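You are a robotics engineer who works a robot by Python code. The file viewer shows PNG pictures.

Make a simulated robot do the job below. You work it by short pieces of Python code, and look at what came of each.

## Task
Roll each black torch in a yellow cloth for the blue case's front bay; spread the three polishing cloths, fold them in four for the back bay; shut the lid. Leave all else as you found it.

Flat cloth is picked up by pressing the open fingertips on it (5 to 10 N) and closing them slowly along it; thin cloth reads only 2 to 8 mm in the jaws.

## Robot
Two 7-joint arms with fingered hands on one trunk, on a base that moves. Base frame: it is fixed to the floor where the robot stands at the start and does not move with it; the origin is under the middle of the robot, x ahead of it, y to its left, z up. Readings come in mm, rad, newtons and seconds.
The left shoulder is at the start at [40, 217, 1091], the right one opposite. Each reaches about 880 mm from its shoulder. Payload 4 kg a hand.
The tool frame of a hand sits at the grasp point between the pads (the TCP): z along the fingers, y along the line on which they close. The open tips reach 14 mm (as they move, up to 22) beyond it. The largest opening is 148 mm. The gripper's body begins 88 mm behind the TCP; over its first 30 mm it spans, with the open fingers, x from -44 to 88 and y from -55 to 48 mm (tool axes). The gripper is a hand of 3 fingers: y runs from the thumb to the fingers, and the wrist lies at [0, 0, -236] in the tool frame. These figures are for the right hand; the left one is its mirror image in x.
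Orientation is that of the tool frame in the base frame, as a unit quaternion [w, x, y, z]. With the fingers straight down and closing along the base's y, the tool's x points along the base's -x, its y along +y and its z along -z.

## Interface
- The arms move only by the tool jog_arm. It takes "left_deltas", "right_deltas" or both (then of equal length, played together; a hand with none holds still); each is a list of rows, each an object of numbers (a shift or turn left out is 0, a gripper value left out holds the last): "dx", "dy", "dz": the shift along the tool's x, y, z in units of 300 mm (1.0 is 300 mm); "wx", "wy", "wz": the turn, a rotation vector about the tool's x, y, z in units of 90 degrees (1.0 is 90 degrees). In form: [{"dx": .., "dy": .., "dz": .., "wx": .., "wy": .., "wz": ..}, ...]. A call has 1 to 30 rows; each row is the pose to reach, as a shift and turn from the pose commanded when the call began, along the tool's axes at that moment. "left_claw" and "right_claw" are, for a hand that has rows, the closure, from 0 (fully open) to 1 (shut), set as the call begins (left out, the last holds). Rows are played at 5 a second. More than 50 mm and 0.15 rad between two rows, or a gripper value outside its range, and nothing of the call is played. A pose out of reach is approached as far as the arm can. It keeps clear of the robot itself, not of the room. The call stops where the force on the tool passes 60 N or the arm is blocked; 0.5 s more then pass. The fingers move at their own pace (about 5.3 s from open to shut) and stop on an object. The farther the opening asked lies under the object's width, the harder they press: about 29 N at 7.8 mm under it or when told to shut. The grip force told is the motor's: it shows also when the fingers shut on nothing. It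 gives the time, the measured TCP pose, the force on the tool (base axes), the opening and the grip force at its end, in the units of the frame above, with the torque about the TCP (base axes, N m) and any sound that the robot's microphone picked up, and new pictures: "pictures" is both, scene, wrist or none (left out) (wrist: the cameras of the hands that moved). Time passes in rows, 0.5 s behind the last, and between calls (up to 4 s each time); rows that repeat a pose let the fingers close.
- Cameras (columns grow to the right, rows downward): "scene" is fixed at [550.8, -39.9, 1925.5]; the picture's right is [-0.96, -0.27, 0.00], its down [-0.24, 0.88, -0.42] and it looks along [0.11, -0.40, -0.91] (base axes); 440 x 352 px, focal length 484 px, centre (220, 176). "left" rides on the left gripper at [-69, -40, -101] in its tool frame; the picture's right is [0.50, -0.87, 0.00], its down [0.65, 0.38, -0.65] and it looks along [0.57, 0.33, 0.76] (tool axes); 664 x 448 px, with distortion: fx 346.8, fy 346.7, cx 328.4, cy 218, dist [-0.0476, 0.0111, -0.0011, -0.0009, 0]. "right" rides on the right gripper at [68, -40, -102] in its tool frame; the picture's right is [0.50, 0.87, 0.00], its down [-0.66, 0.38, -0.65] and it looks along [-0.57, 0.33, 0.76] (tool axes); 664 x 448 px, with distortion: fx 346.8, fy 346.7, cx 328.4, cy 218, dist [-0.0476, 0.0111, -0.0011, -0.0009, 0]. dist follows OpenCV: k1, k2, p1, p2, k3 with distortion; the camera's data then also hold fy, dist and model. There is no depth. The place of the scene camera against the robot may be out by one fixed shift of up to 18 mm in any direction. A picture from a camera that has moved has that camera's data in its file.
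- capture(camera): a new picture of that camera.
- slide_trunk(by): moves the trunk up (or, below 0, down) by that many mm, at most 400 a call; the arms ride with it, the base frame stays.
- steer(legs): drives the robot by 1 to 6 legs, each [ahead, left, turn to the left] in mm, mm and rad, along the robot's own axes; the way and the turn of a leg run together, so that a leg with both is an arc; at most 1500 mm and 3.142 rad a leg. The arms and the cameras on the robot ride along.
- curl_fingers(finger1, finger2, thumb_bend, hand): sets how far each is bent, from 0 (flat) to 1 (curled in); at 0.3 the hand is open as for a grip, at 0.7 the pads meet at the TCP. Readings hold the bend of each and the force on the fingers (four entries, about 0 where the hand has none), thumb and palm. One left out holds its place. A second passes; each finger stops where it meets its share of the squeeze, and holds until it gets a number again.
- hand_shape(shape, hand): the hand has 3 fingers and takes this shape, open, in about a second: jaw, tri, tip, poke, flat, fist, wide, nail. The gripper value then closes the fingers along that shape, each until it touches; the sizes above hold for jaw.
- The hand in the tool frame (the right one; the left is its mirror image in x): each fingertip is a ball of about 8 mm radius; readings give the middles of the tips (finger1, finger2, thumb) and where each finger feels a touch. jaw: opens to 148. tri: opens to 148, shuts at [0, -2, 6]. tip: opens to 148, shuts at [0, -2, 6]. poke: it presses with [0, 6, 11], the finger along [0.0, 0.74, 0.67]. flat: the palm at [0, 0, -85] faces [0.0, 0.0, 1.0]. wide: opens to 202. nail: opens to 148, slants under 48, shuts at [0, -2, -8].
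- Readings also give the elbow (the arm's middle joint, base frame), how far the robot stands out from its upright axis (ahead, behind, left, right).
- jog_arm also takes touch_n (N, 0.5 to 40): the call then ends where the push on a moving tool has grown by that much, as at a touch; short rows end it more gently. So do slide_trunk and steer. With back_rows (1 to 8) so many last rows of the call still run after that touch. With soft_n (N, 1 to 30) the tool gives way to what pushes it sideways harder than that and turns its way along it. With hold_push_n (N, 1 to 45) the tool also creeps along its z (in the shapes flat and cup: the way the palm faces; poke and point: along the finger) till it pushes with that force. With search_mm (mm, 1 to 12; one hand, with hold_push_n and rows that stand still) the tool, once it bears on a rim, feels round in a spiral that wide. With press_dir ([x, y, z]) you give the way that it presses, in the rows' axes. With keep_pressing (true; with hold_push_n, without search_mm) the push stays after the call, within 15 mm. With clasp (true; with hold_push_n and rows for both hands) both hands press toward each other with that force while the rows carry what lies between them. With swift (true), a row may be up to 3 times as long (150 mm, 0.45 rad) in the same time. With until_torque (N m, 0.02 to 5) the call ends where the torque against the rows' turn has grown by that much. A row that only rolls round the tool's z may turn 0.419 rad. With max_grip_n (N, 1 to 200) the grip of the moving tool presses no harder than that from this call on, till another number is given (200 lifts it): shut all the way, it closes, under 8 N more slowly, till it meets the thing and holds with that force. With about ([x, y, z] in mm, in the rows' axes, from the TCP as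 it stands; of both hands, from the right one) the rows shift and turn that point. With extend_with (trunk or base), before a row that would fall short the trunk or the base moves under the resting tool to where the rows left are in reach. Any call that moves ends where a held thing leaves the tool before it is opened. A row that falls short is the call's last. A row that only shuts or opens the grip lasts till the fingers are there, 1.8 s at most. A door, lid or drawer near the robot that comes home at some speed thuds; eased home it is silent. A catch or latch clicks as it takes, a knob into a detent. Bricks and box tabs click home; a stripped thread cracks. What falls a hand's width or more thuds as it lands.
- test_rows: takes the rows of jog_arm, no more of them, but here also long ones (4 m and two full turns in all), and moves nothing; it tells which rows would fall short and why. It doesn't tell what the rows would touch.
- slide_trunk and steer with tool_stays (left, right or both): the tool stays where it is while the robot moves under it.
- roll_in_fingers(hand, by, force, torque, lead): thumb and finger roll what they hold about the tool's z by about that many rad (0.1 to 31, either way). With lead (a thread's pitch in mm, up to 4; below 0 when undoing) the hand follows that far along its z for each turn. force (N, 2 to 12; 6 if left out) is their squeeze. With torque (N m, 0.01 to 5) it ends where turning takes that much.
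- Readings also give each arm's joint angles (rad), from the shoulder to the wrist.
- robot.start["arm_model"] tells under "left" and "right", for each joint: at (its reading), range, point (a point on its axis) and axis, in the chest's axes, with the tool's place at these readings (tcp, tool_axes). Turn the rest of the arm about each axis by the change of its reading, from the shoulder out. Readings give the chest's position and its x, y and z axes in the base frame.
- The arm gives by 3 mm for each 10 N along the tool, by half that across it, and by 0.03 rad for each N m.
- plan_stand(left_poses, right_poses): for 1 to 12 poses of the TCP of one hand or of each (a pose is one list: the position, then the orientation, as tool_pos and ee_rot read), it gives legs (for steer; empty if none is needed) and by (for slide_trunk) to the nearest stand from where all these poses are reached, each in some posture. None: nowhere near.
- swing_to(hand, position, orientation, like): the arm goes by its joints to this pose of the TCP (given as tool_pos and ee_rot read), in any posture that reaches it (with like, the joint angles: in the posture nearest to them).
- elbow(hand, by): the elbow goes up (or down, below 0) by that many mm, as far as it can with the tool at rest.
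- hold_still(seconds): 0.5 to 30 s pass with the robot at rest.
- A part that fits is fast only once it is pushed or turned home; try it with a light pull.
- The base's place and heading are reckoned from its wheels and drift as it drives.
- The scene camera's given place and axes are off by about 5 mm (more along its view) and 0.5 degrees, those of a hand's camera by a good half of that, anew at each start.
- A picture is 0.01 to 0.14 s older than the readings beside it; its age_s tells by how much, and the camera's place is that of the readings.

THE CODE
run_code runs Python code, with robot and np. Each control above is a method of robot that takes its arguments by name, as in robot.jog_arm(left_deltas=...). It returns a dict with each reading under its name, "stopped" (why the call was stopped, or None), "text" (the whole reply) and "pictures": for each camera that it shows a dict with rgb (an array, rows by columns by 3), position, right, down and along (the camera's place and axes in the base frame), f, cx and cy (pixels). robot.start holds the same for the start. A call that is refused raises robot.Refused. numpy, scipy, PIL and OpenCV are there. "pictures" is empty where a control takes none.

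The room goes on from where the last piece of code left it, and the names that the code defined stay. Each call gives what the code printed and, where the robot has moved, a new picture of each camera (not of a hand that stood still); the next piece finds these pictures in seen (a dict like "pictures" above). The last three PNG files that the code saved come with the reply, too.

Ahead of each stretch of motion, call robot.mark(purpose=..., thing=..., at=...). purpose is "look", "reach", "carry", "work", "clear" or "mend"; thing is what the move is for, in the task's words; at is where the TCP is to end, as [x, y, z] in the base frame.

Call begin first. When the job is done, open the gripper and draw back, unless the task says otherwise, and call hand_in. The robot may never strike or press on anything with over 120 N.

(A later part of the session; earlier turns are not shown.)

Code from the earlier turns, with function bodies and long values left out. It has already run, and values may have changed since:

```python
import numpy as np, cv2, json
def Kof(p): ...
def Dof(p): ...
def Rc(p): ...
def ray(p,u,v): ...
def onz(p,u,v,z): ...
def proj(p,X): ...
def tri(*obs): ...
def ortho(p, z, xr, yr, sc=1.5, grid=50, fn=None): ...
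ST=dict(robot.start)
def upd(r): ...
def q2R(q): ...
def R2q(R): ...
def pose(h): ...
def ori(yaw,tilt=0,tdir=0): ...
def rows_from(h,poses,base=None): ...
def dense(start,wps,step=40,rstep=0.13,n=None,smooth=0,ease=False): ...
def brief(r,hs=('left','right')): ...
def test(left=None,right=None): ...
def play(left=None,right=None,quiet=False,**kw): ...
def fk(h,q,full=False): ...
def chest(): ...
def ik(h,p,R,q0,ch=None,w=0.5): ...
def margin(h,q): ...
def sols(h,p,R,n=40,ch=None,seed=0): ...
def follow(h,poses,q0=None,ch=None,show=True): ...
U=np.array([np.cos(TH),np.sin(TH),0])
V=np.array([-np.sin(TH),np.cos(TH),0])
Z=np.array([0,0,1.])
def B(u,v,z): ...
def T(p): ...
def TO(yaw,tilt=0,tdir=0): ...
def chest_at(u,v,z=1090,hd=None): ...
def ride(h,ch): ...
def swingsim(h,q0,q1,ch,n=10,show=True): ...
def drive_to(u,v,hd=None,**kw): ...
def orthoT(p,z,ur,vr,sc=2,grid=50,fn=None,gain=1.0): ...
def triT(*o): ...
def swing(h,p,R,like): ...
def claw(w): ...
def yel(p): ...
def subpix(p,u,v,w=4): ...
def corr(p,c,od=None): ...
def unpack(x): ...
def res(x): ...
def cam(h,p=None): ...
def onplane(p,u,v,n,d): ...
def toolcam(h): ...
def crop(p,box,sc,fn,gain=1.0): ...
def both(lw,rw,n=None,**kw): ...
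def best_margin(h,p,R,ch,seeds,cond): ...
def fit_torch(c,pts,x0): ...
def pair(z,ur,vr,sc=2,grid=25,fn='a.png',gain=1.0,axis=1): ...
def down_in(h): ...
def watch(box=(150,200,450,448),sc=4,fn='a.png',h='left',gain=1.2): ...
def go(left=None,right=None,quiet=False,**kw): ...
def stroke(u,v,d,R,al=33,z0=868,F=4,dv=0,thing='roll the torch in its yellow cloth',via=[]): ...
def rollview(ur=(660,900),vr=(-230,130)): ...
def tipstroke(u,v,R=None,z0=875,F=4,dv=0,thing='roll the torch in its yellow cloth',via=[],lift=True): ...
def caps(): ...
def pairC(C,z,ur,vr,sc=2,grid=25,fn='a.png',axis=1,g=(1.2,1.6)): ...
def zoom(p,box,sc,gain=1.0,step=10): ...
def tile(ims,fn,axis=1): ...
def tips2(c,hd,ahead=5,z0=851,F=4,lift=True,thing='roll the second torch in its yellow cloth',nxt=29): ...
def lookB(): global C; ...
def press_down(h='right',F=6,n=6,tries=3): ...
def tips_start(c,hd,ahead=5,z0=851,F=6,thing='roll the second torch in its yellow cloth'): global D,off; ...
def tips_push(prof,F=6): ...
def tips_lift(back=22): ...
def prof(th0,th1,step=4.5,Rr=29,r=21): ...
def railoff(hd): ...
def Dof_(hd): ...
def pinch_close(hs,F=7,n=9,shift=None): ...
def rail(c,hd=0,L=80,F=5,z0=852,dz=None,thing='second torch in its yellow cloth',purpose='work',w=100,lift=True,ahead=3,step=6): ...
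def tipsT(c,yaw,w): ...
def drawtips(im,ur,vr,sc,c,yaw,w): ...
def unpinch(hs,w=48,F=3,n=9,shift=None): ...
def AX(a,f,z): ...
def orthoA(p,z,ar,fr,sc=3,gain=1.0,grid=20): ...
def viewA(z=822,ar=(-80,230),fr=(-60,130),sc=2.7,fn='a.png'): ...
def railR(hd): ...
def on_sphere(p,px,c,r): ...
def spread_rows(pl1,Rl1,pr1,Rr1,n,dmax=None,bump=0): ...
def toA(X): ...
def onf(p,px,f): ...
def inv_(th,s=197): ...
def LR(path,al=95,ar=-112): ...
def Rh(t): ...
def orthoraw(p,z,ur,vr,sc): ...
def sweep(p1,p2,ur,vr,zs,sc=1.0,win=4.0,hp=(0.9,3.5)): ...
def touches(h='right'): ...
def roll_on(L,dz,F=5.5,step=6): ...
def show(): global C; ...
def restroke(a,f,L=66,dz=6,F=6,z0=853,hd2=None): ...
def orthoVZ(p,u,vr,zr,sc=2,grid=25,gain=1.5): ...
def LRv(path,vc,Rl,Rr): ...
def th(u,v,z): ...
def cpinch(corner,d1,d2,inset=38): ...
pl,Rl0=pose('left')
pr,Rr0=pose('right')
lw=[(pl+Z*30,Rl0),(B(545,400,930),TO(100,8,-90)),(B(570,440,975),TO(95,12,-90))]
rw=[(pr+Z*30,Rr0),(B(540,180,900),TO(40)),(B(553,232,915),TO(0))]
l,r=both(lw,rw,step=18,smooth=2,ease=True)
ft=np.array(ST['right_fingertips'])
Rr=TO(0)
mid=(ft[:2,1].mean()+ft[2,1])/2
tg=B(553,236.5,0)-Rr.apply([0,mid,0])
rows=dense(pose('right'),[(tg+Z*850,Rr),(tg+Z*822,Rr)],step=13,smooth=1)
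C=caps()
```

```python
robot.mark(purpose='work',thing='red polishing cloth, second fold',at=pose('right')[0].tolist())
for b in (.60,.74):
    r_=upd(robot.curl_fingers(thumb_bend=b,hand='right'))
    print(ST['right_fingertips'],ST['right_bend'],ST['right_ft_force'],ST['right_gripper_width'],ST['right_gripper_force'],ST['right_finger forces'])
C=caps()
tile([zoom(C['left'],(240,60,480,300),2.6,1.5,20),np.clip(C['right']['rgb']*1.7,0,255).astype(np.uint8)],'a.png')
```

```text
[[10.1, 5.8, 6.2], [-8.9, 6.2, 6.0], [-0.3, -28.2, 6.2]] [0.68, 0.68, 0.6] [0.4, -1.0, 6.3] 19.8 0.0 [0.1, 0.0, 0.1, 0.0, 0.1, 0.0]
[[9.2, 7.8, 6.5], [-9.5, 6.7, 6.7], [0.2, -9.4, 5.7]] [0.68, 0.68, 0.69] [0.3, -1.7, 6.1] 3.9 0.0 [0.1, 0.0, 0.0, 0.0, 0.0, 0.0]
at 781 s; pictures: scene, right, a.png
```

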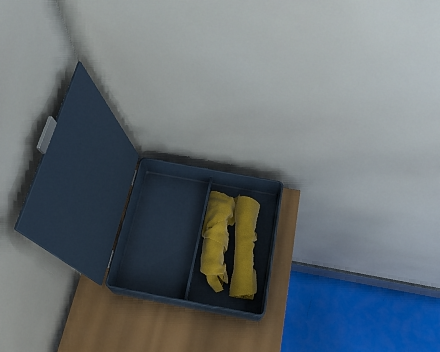

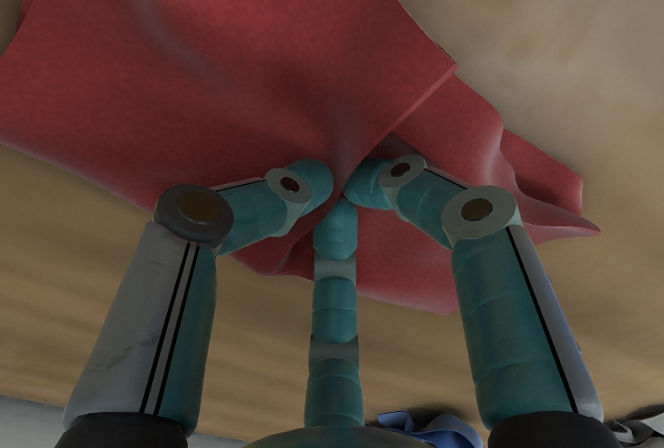

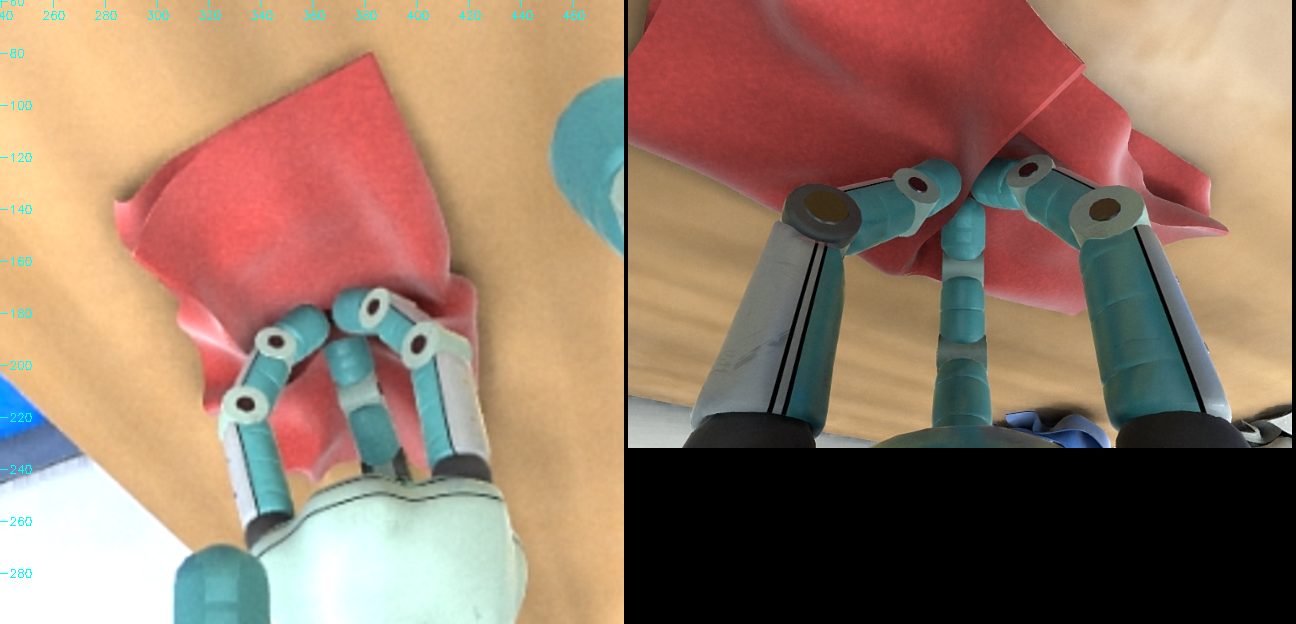

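```python
go(right=[pose('right')]*3,right_claw=1.0,quiet=True);print(ST['right_gripper_width'],ST['right_gripper_force'],ST['right_fingertips'])
p,R=pose('right')
rows=dense((p,R),[(p+Z*60,R)],step=12)
go(right=rows,quiet=True);print(ST['right_gripper_width'],ST['right_gripper_force'])
C=caps()
tile([zoom(C['left'],(240,60,480,320),2.4,1.5,20),np.clip(C['right']['rgb']*1.7,0,255).astype(np.uint8)],'a.png')
```

```text
2.9 28.9 [[3.5, 4.9, 5.4], [-6.2, 3.8, 5.0], [0.3, -10.4, 4.7]]
2.9 28.9
at 784 s; pictures: scene, right, a.png
```

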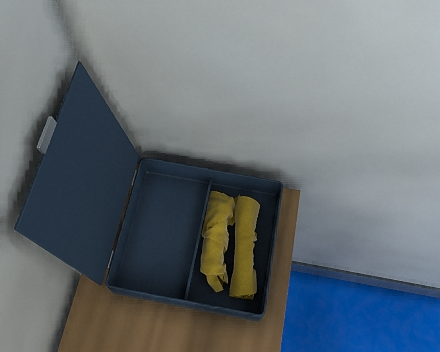

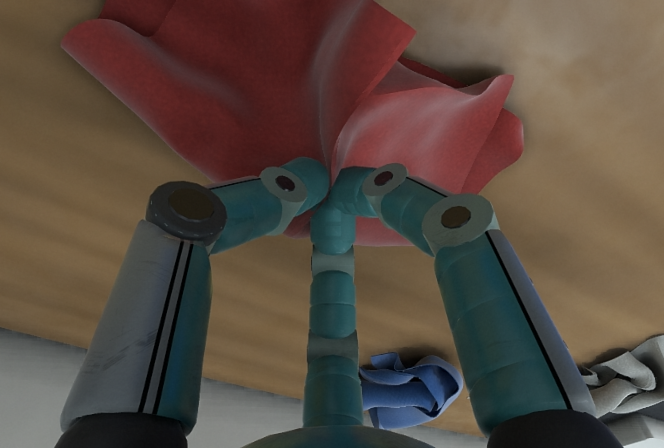

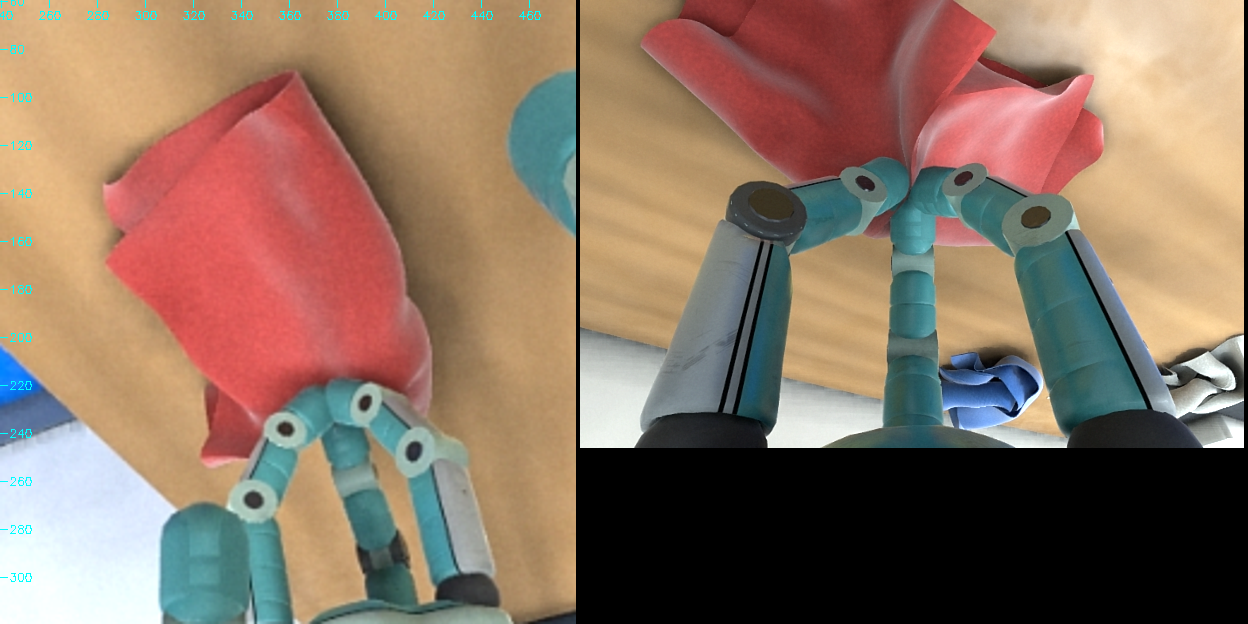

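```python
p,R=pose('right')
robot.mark(purpose='mend',thing='red polishing cloth, second fold',at=B(553,256,816).tolist())
go(right=dense((p,R),[(B(553,256,819),R)],step=12),quiet=True)
press_down('right',F=4,n=4)
for kw in (dict(finger1=.685,finger2=.685,thumb_bend=.60),dict(thumb_bend=.49)):
    r_=upd(robot.curl_fingers(hand='right',**kw))
    print(ST['right_fingertips'],ST['right_bend'],ST['right_ft_force'])
p,R=pose('right')
go(right=dense((p,R),[(p+Z*20,R),(B(553,245,860),R)],step=12),quiet=True)
C=caps()
pairC(C,806,(450,660),(90,380),2.3,25,'a.png',g=(1.5,1.7))
```

```text
[[8.5, 4.9, 5.4], [-7.8, 4.9, 5.8], [-0.3, -25.2, 5.2]] [0.69, 0.69, 0.6] [0.5, 0.0, 3.9]
[[9.2, 5.3, 5.7], [-8.9, 5.2, 4.7], [-0.8, -46.2, 4.9]] [0.69, 0.69, 0.49] [0.2, 0.0, 3.7]
resumed after: stopped in row 3 (right hand): the held thing left the tool; the commanded pose is now the measured one
at 790 s; pictures: scene, right, a.png
```

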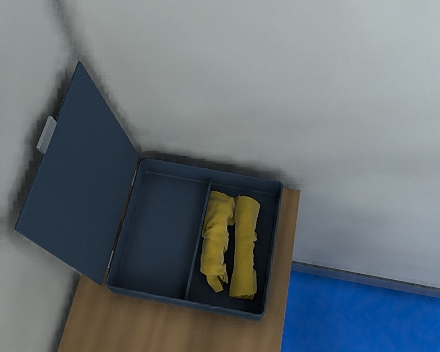

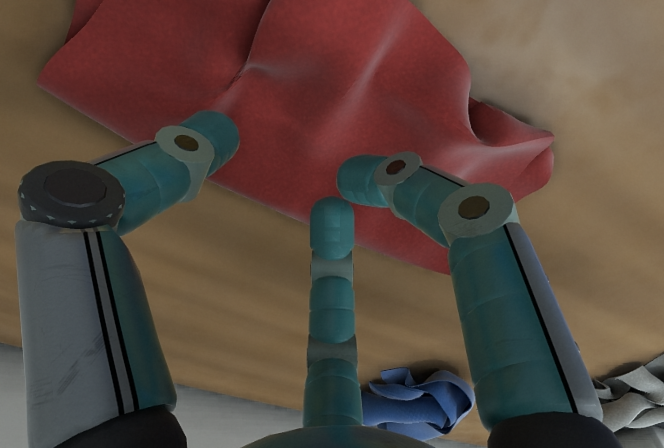

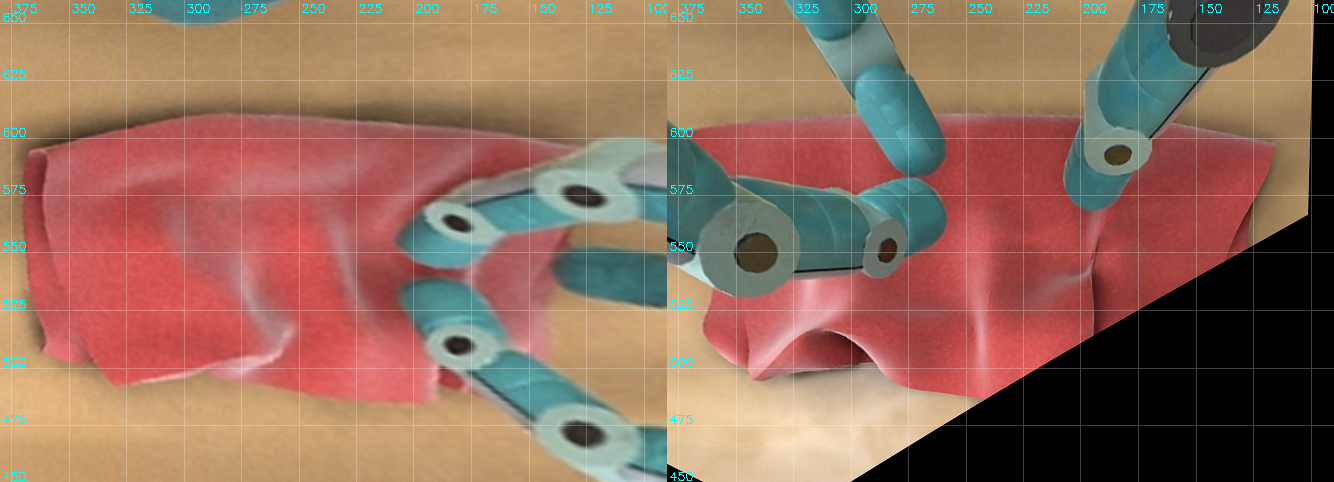

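```python
lw=[(B(540,380,930),TO(98,8,-90)),(B(515,335,885),TO(100,5,-90))]
rw=[(B(530,190,885),TO(25)),(B(510,155,885),TO(55,5,90))]
l,r=both(lw,rw,n=14,smooth=1,ease=True)
if 'every row' in test(l,r)['text']:
    robot.mark(purpose='mend',thing='red polishing cloth, ripples in the top layer',at=B(505,150,816).tolist())
    go(l,r,left_claw=claw(10),right_claw=claw(10),quiet=True)
    C=caps()
    pairC(C,806,(450,660),(90,380),2.3,25,'a.png',g=(1.5,1.7))
```

```text
every row is in reach
left fingertips at the last pose, as now bent (base frame): [[444.0, 418.0, 875.0], [470.0, 322.0, 884.0], [541.0, 392.0, 878.0]]
right fingertips at the last pose, as now bent (base frame): [[485.0, 193.0, 879.0], [495.0, 210.0, 880.0], [535.0, 176.0, 877.0]]
at 794 s; pictures: scene, right, left, a.png
```

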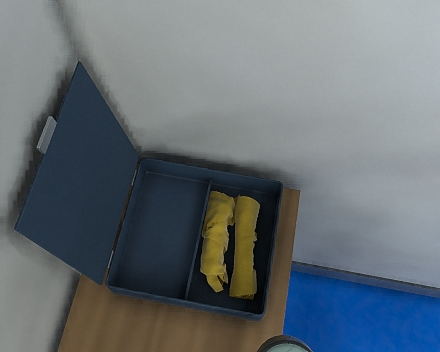

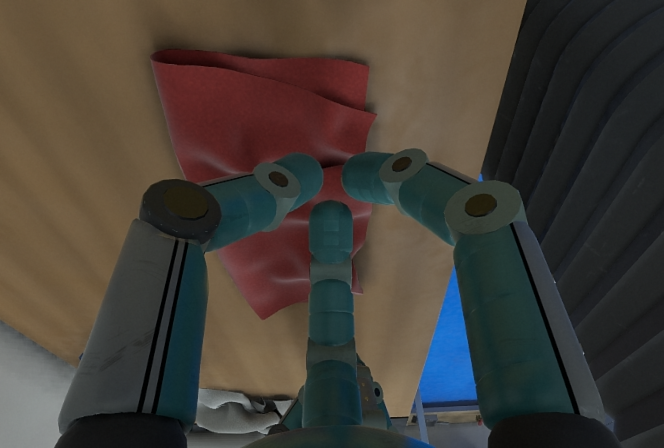

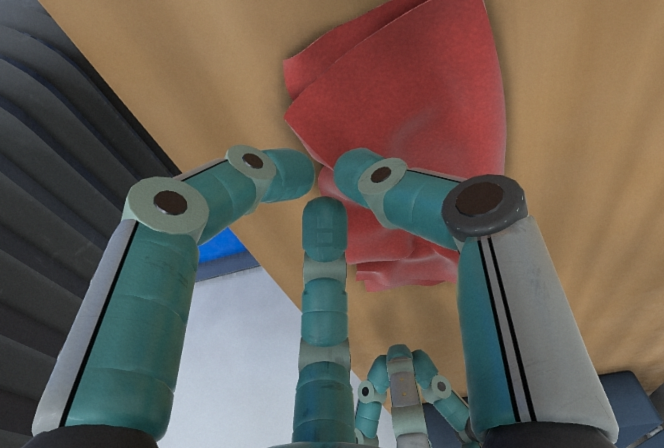

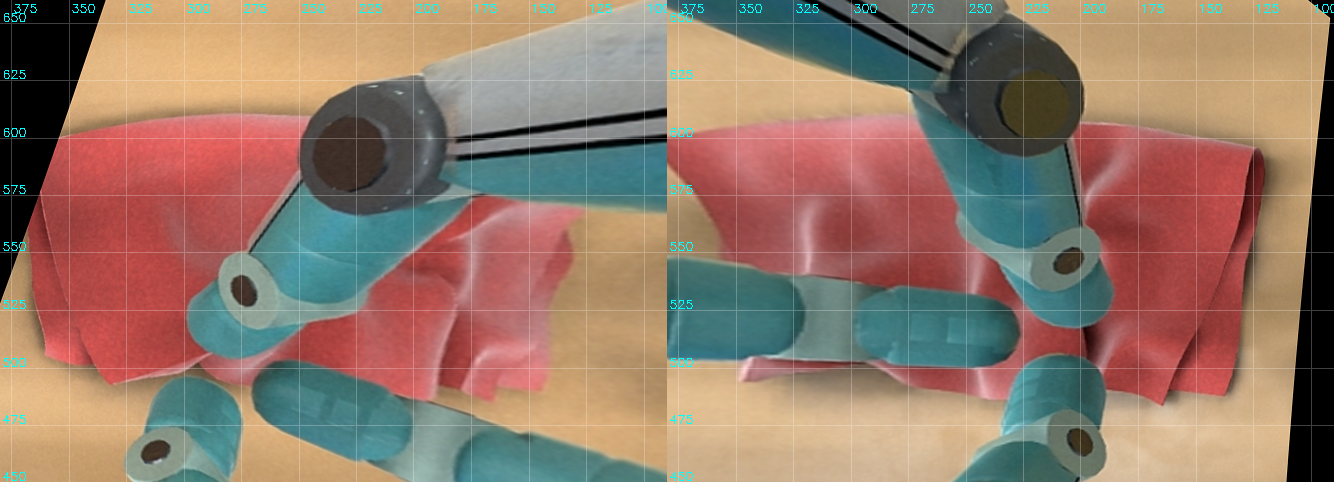

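```python
Rl=TO(100);Rr=TO(60)
l,r=both([(B(512,318,835),Rl),(B(512,318,818),Rl)],[(B(502,176,835),Rr),(B(502,176,818),Rr)],step=13,smooth=1)
go(l,r,quiet=True)
play([pose('left')]*4,[pose('right')]*4,hold_push_n=2.5,quiet=True)
print([(T(pose(h)[0]),ST[h+'_ft_force']) for h in('left','right')])
pl,pr=pose('left')[0],pose('right')[0];n=9
l=[(pl+(V*24+U*7)*k/n,Rl) for k in range(1,n+1)];r=[(pr+(-V*44+U*10)*k/n,Rr) for k in range(1,n+1)]
play(l,r,hold_push_n=2.5,quiet=True)
print([(T(pose(h)[0]),ST[h+'_ft_force']) for h in('left','right')])
pl,pr=pose('left')[0],pose('right')[0]
l,r=both([(pl+Z*25,Rl),(B(530,375,905),TO(100,5,-90))],[(pr+Z*25,Rr),(B(525,140,895),TO(50))],step=15,smooth=1)
go(l,r,left_claw=claw(50),right_claw=claw(46),quiet=True)
C=caps()
pairC(C,806,(450,660),(90,380),2.3,25,'a.png',g=(1.5,1.7))
```

```text
[(array([511.7, 317.5, 817. ]), [0.4, 1.1, 2.4]), (array([502.2, 176. , 816.3]), [0.9, -0.7, 3.1])]
[(array([518.3, 341.6, 817.2]), [-0.5, -1.2, 2.7]), (array([512.1, 132.8, 816.6]), [0.1, 2.6, 3.7])]
at 801 s; pictures: scene, right, left, a.png
```

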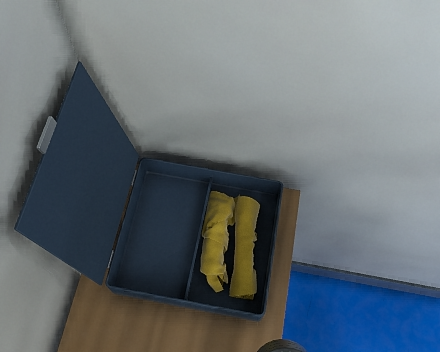

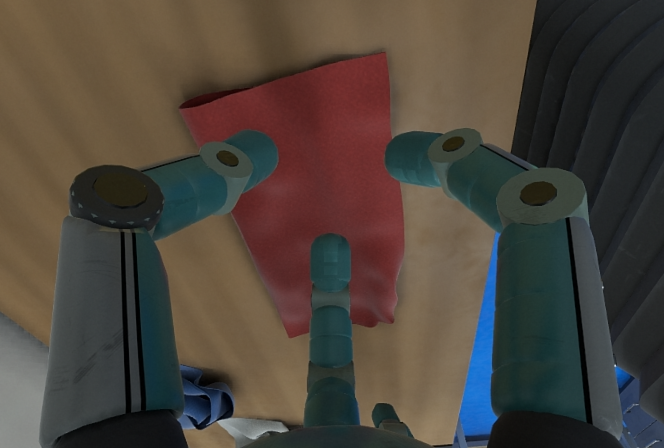

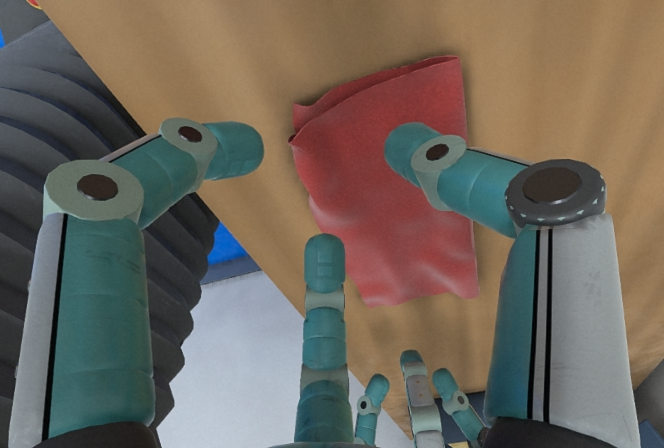

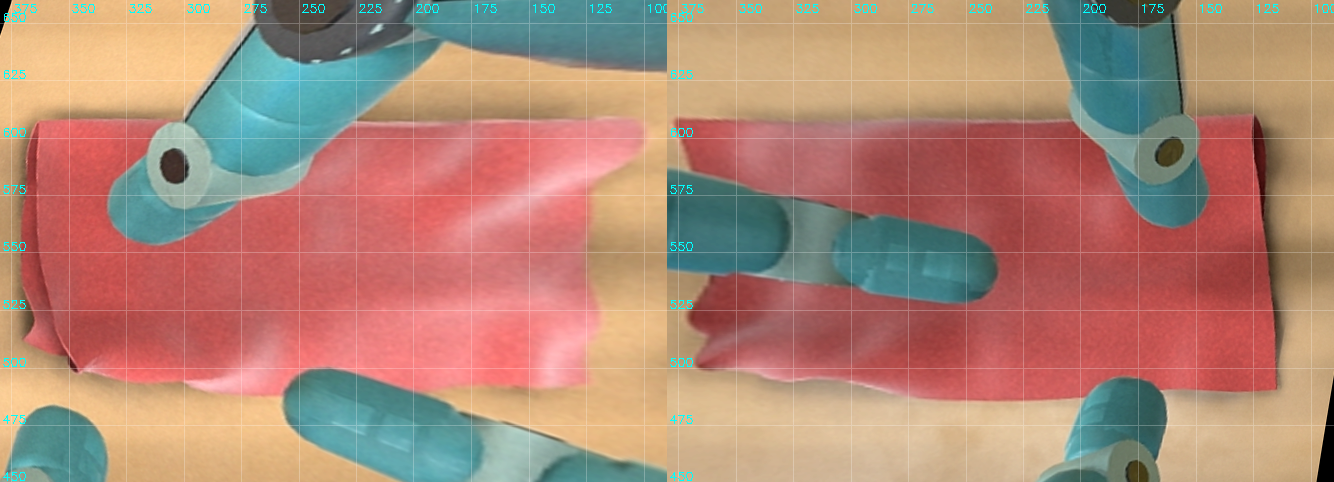

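```python
Rr=TO(178)
lw=[(B(530,470,945),TO(98,12,-90)),(B(530,540,965),TO(95,20,-90))]
rw=[(B(545,230,890),TO(115)),(B(553,328,866),Rr)]
l,r=both(lw,rw,step=20,smooth=1,ease=True)
l=dense(pose('left'),lw,n=len(r)*2//3,smooth=1);l=l+[l[-1]]*(len(r)-len(l))
t=test(l+[l[-1]],r+[(B(553,328,815),Rr)])
if 'every row' in t['text']:
    robot.mark(purpose='reach',thing='red polishing cloth, end of the strip',at=B(553,328,816).tolist())
    go(l,r,left_claw=claw(90))
    r_=upd(robot.curl_fingers(finger1=.685,finger2=.685,thumb_bend=.485,hand='right'));print(ST['right_fingertips'])
    C=caps()
    pairC(C,802,(480,630),(290,400),5,10,'a.png',g=(1.5,1.7))
    print(T(C['left']['position']),T(C['right']['position']))
```

```text
every row is in reach
left fingertips at the last pose, as now bent (base frame): [[462.0, 605.0, 950.0], [471.0, 552.0, 970.0], [515.0, 587.0, 958.0]]
right fingertips at the last pose, as now bent (base frame): [[550.0, 359.0, 809.0], [496.0, 356.0, 809.0], [520.0, 404.0, 809.0]]
t 806.5 stopped None
left pos [482.3 583.5 964.4] z [0.03, -0.35, -0.94] y [-0.99, -0.17, 0.03] F [-0.5, -0.6, 0.0] w 89.7 gf 0.1 ff [0.1, 0.0, 0.1, 0.0, 0.0, 0.0] q [1.602, 1.112, -1.504, 2.011, -1.792, 1.641, 0.487] elb [260.0, 844.0, 1165.0]
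right pos [522.3 373.2 866.4] z [-0.0, 0.0, -1.0] y [0.05, -1.0, -0.0] F [0.2, 0.0, 0.3] w 46.5 gf 0.0 ff [0.0, 0.0, 0.0, 0.0, 0.0, 0.0] q [1.44, 0.141, -1.566, 1.662, 2.049, -1.906, -2.55] elb [497.0, 92.0, 1109.0]
  > left joints allow a turn about the tool's z of: [3.491, -2.618]
  > right joints allow a turn about the tool's z of: [6.283, -0.524]
[[10.0, 5.9, 5.8], [-11.3, 5.6, 6.0], [-0.7, -47.5, 5.3]]
[ 564.1  641.2 1033.8] [621.8 365.6 969.4]
at 807 s; pictures: scene, right, left, a.png
```

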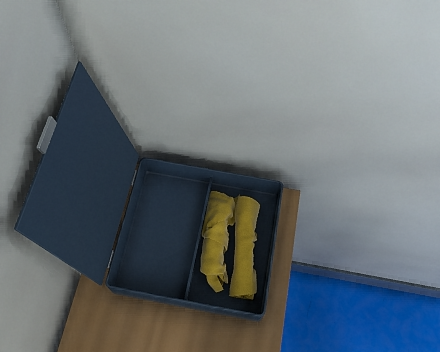

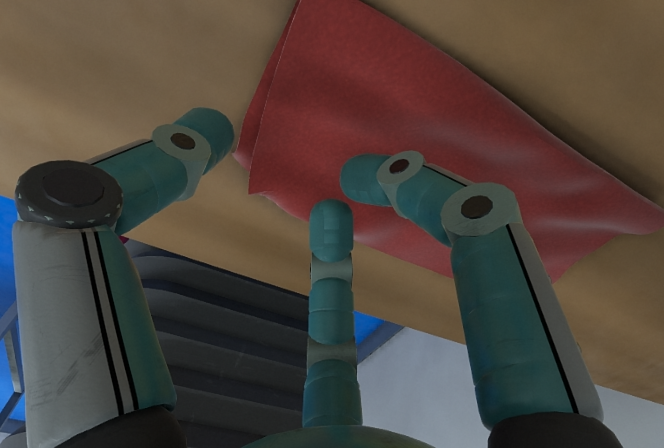

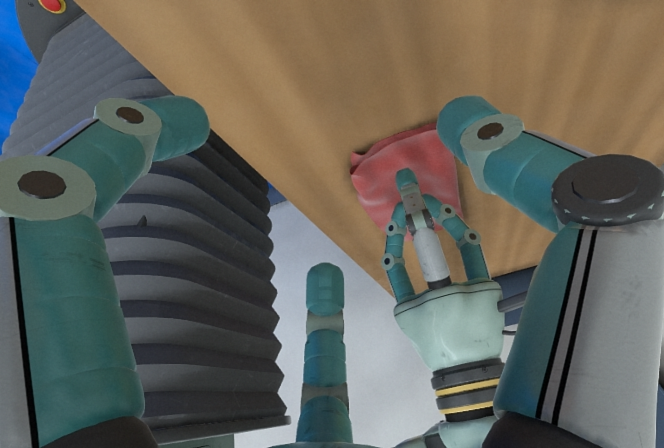

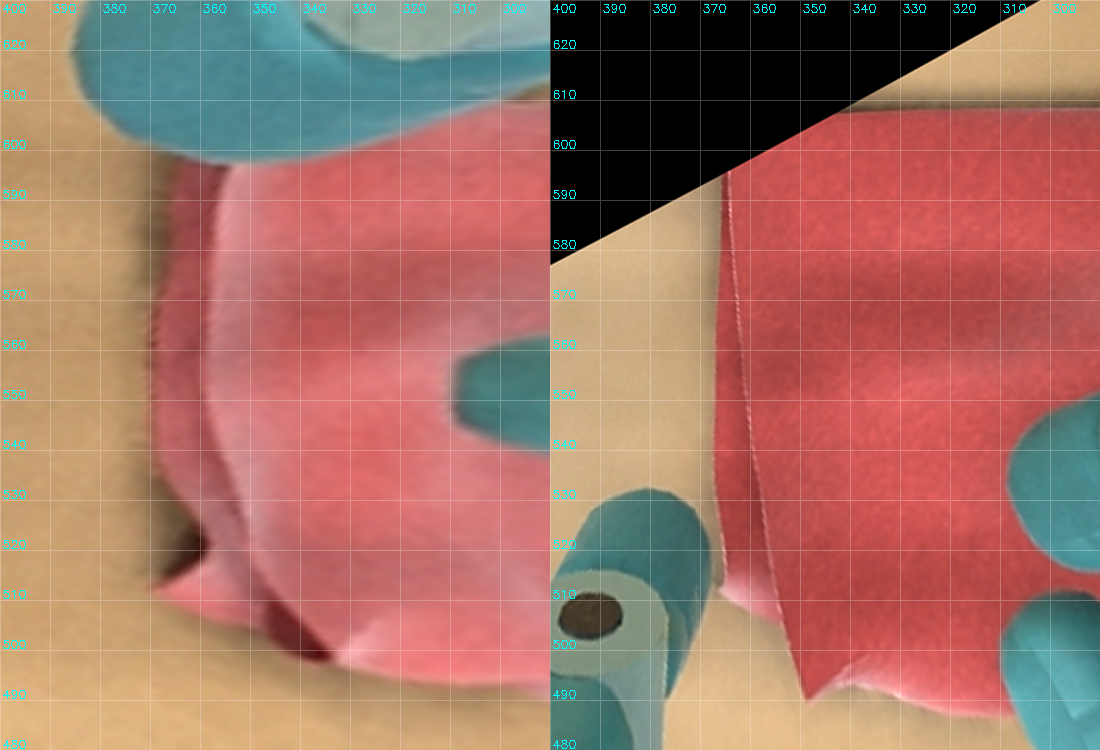

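```python
rows=dense(pose('right'),[(B(552,325.5,835),Rr),(B(552,325.5,819),Rr)],step=12,smooth=1)
go(right=rows,quiet=True)
press_down('right',F=7,n=5)
print(T(pose('right')[0]),ST['right_ft_force'],ST['right_fingertips'],ST['right_finger forces'])
robot.mark(purpose='work',thing='red polishing cloth, second fold',at=pose('right')[0].tolist())
for b in (.56,.64,.74):
    r_=upd(robot.curl_fingers(thumb_bend=b,hand='right'))
    print(ST['right_fingertips'],ST['right_ft_force'],ST['right_gripper_width'],ST['right_finger forces'])
C=caps()
tile([zoom(C['left'],(320,90,520,290),3.2,1.5,20),np.clip(C['right']['rgb']*1.7,0,255).astype(np.uint8)],'a.png')
```

```text
[551.9 325.5 815.6] [-0.8, -1.0, 7.4] [[10.0, 5.9, 5.8], [-10.2, 6.3, 6.4], [-0.7, -47.5, 5.3]] [0.1, 0.0, 0.0, 0.0, 0.1, 0.0]
[[10.0, 5.9, 5.8], [-10.2, 6.3, 6.4], [-0.5, -34.5, 6.0]] [-0.7, -1.1, 6.8] 27.0 [0.1, 0.0, 0.1, 0.0, 0.0, 0.1]
[[10.0, 5.9, 5.8], [-10.2, 6.3, 6.4], [0.1, -18.7, 6.1]] [-0.5, -0.4, 6.8] 12.2 [0.0, 0.1, 0.0, 0.0, 0.0, 0.0]
[[9.1, 7.1, 6.5], [-10.6, 7.3, 5.7], [-0.2, -7.5, 3.6]] [-0.4, 1.0, 7.0] 2.1 [0.1, 0.0, 0.0, 0.0, 0.0, 0.0]
at 813 s; pictures: scene, right, a.png
```

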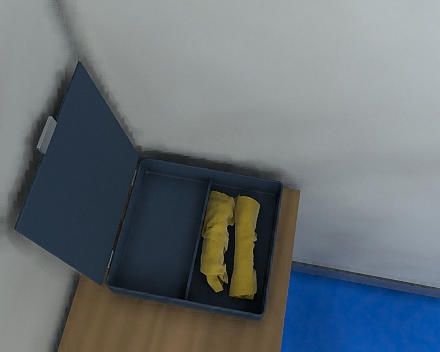

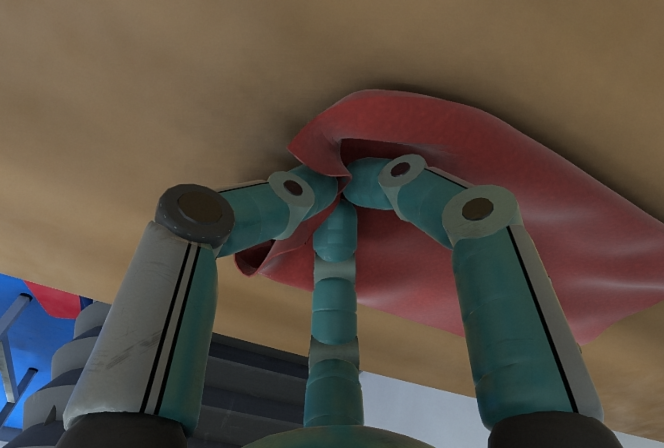

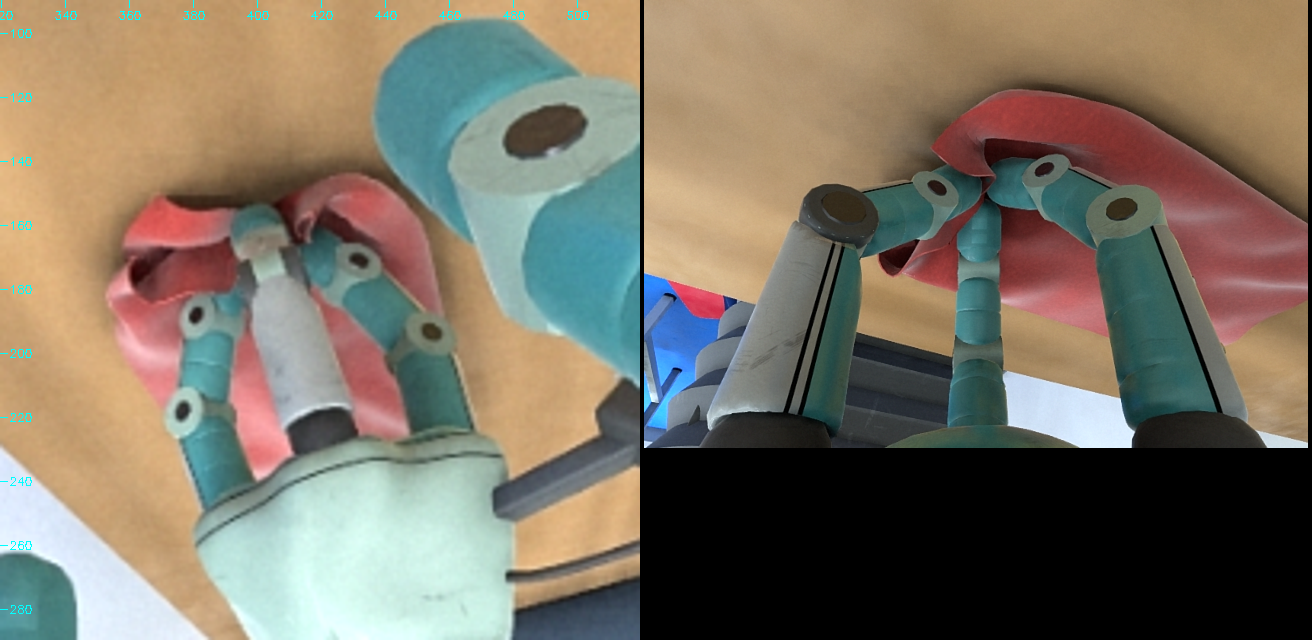

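```python
go(right=[pose('right')]*2,right_claw=1.0,max_grip_n=15,quiet=True);print(ST['right_gripper_width'],ST['right_gripper_force'],ST['right_fingertips'])
p,R=pose('right')
rows=dense((p,R),[(p+Z*30-V*3,R),(p+Z*85-V*25,R)],step=13,smooth=1)
go(right=rows,quiet=True);print(ST['right_gripper_width'],ST['right_gripper_force'])
C=caps()
tile([zoom(C['left'],(320,130,520,330),3.2,1.5,20),np.clip(C['right']['rgb']*1.7,0,255).astype(np.uint8)],'a.png')
```

```text
2.6 14.5 [[3.6, 5.2, 5.7], [-7.1, 3.8, 5.1], [-0.4, -9.1, 5.0]]
2.6 15.3
at 816 s; pictures: scene, right, a.png
```

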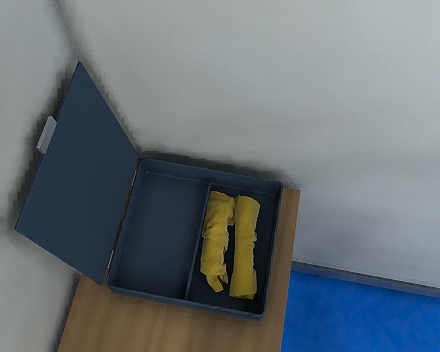

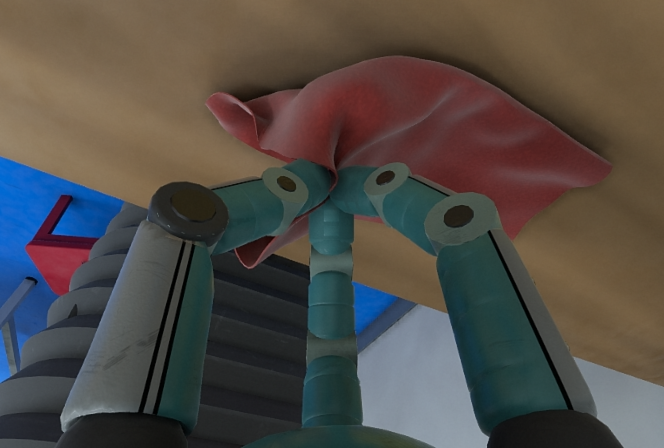

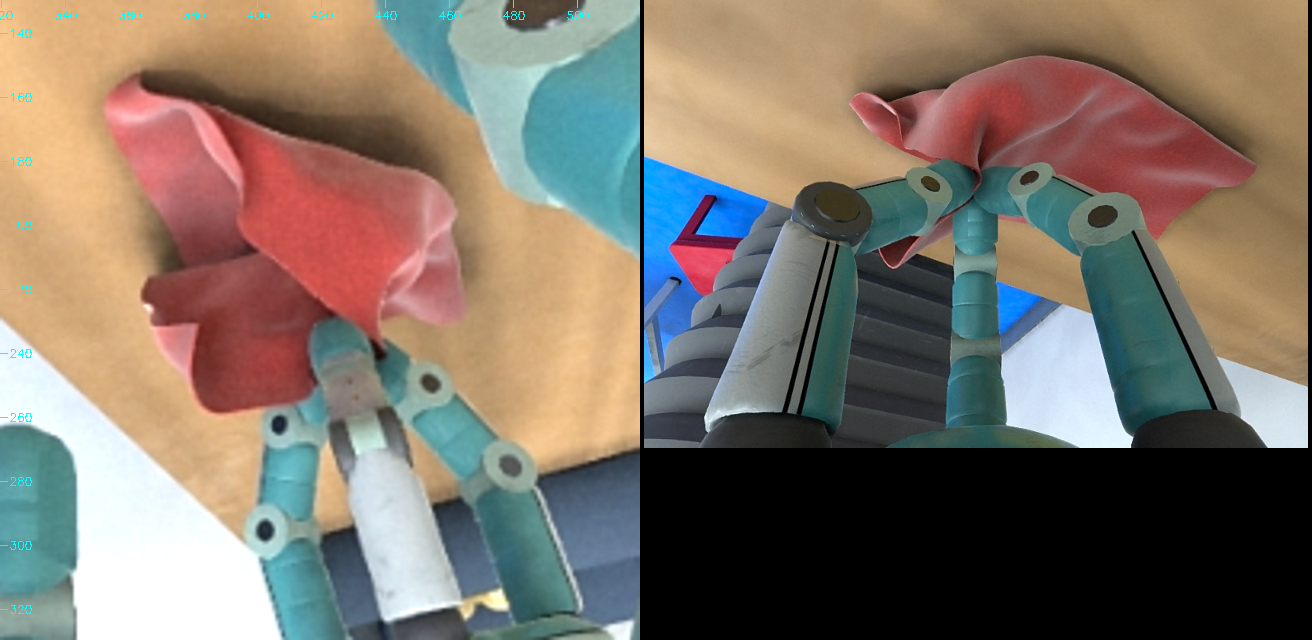

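```python
p,R=pose('right')
robot.mark(purpose='mend',thing='red polishing cloth, second fold',at=B(552,335,822).tolist())
go(right=dense((p,R),[(B(552,330,850),R),(B(552,340,824),R)],step=13,smooth=1),quiet=True)
C=caps();a=zoom(C['left'],(320,90,520,290),3.2,1.5,20)
r_=upd(robot.curl_fingers(finger1=.685,finger2=.685,thumb_bend=.42,hand='right'));print(ST['right_fingertips'])
p,R=pose('right')
go(right=dense((p,R),[(p+Z*20,R),(B(552,315,868),R)],step=13,smooth=1),max_grip_n=200,quiet=True)
C=caps()
tile([a,zoom(C['left'],(320,90,520,290),3.2,1.5,20)],'b.png')
pairC(C,802,(460,640),(220,400),3.7,10,'a.png',g=(1.5,1.7))
```

```text
[[9.7, 6.1, 5.8], [-9.9, 5.3, 6.4], [-0.3, -46.3, 7.6]]
at 821 s; pictures: scene, right, b.png, a.png
```

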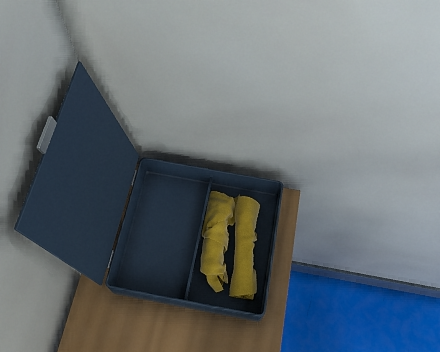

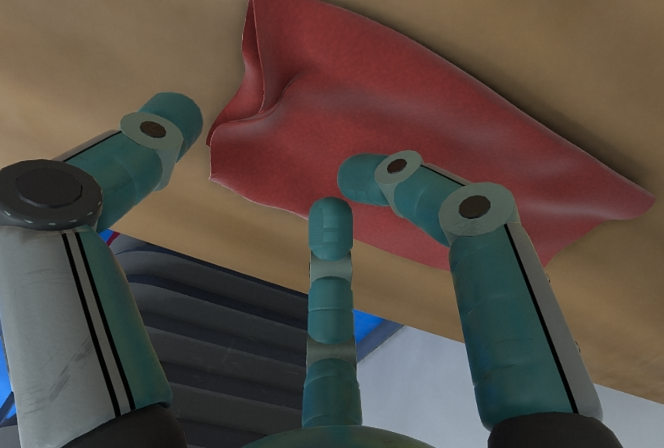

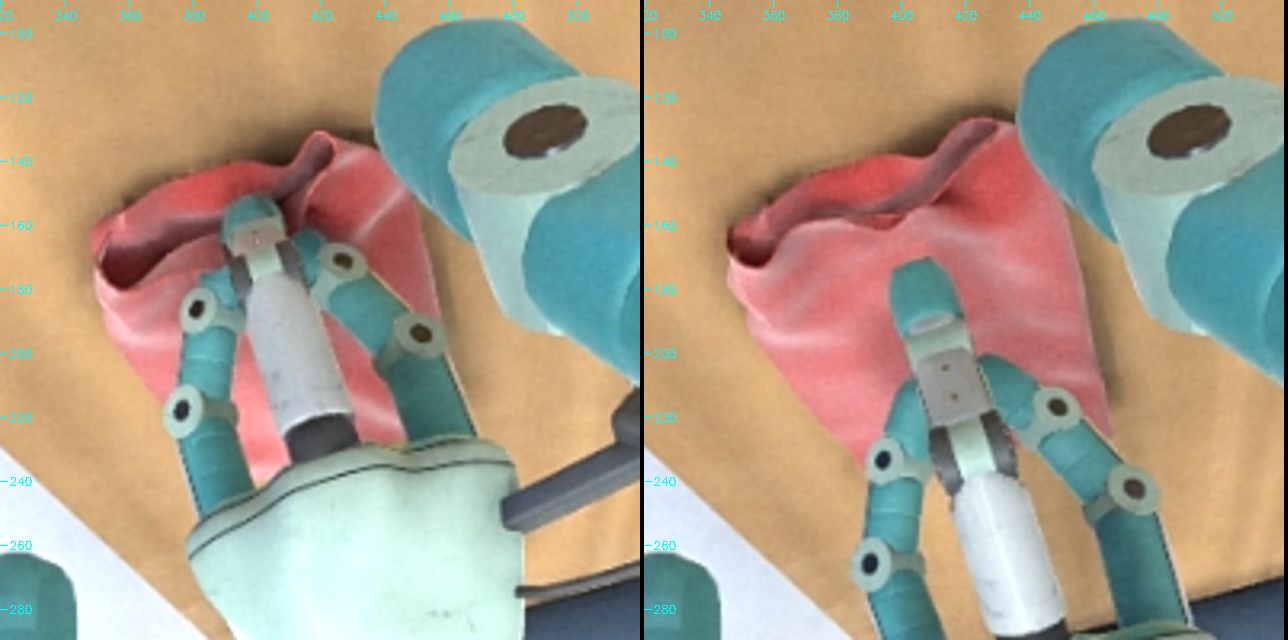

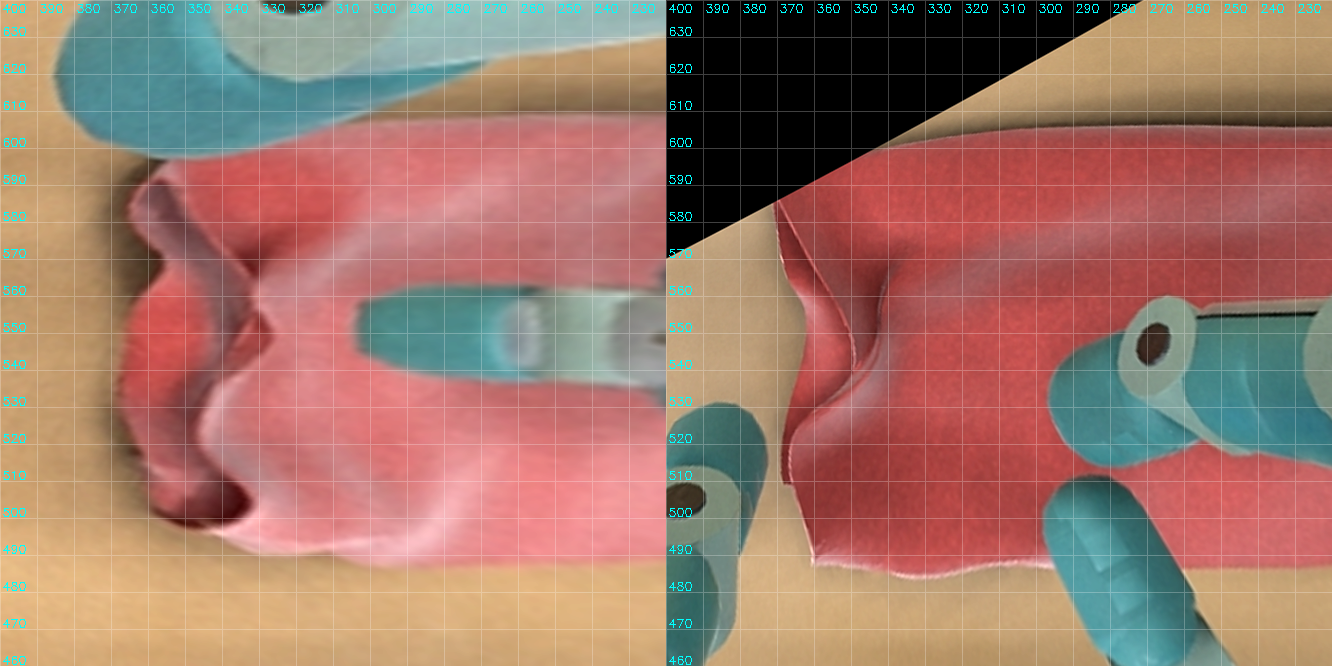

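```python
print([k for k in ST if k.startswith('right')])
r_=upd(robot.hold_still(seconds=0.5)) if False else None
ft=np.array(ST['right_fingertips']);print(ft,ST['right_bend'])
tk=[k for k in ST if k.startswith('right') and 'torque' in k][0]
T0=np.array(ST[tk]);F0=np.array(ST['right_ft_force']);print(T0,F0)
```

```text
['right_tool_pos', 'right_ee_rot', 'right_ft_force', 'right_ft_torque', 'right_gripper_width', 'right_gripper_force', 'right_shape', 'right_bend', 'right_finger forces', 'right_fingertips', 'right_joint angles', 'right_elbow', "right joints allow a turn about the tool's z of", 'right_mean force', 'right_touch', 'right hand out of reach, approached as far as the arm can']
[[  9.7   6.1   5.8]
 [ -9.9   5.3   6.4]
 [  0.4 -59.4   5.6]] [0.68, 0.68, 0.43]
[-0.1  0.  -0. ] [0.1 0.1 0.2]
at 821 s; pictures: none, as the robot has not moved
```

```python
Rr=TO(178,0.6,-90)   # thumb a hair lower
print(T(Rr.apply([0,-59.4,6])),T(Rr.apply([0,6,6])))
robot.mark(purpose='reach',thing='red polishing cloth, end of the strip',at=B(546,302,816).tolist())
rows=dense(pose('right'),[(B(546,302,835),Rr),(B(546,302,819),Rr)],step=12,smooth=1)
go(right=rows,quiet=True)
press_down('right',F=10,n=5)
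def cop(h='right'):
    Fv=np.array(ST[h+'_ft_force'])-F0;Tq=np.array(ST[h+'_ft_torque'])-T0
    r=np.array([-Tq[1],Tq[0],0])/Fv[2]*1000
    return np.round(pose(h)[1].inv().apply(r),1).tolist(),np.round(Fv,1).tolist()
print(T(pose('right')[0]),ST['right_ft_torque'],cop(),ST['right_fingertips'],ST['right_finger forces'])
```

```text
[ 2.1 59.3 -6.6] [-0.2 -6.1 -5.9]
[546.5 302.1 814.9] [0.07, 0.07, -0.01] ([-3.2, -11.4, -0.2], [0.2, -1.5, 10.7]) [[9.1, 5.2, 4.6], [-8.3, 4.6, 5.1], [0.5, -59.8, 5.6]] [0.0, 0.0, 0.0, 0.0, 0.0, 0.0]
at 823 s; pictures: scene, right
```

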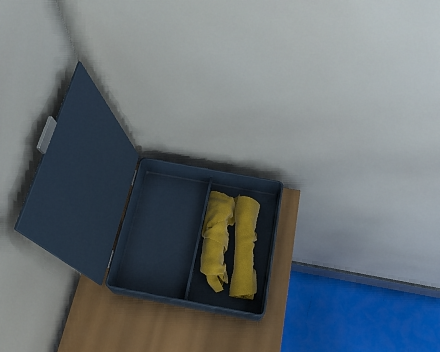

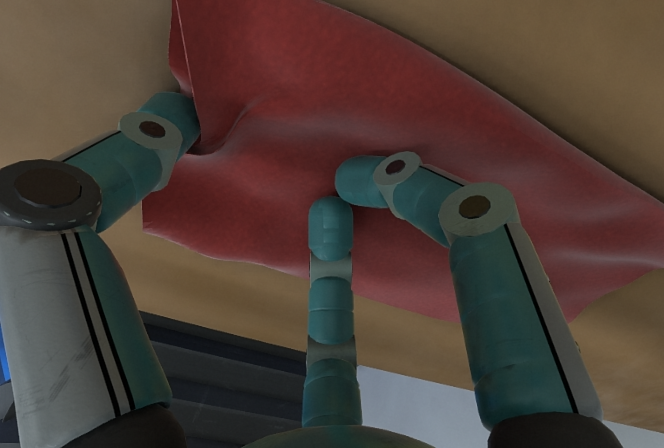

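```python
robot.mark(purpose='work',thing='red polishing cloth, second fold',at=pose('right')[0].tolist())
for kw in (dict(thumb_bend=.53),dict(thumb_bend=.63),dict(thumb_bend=.78,finger1=.72,finger2=.72)):
    r_=upd(robot.curl_fingers(hand='right',**kw))
    print(ST['right_fingertips'],cop(),ST['right_gripper_width'],ST['right_gripper_force'],ST['right_finger forces'])
C=caps()
tile([zoom(C['left'],(320,90,520,290),3.2,1.5,20),np.clip(C['right']['rgb']*1.7,0,255).astype(np.uint8)],'a.png')
```

```text
[[9.1, 5.2, 4.6], [-8.3, 4.6, 5.1], [-0.5, -37.2, 6.0]] ([-10.5, -19.3, -0.3], [0.6, -1.9, 9.6]) 28.1 1.8 [0.1, 0.0, 0.1, 0.0, 3.8, 0.1]
[[9.8, 6.6, 6.9], [-9.4, 5.1, 6.0], [0.5, -29.4, 7.5]] ([3.3, -46.5, 0.2], [-0.2, 4.7, 11.8]) 22.6 6.6 [0.1, 0.0, 0.0, 0.1, 11.8, 0.1]
[[6.6, 6.2, 6.3], [-6.2, 6.5, 5.0], [-0.5, -11.9, 8.3]] ([1.1, -20.1, -0.1], [-0.3, 5.1, 12.9]) 3.9 5.3 [0.0, 0.0, 0.1, 0.0, 11.3, 0.0]
at 827 s; pictures: scene, right, a.png
```

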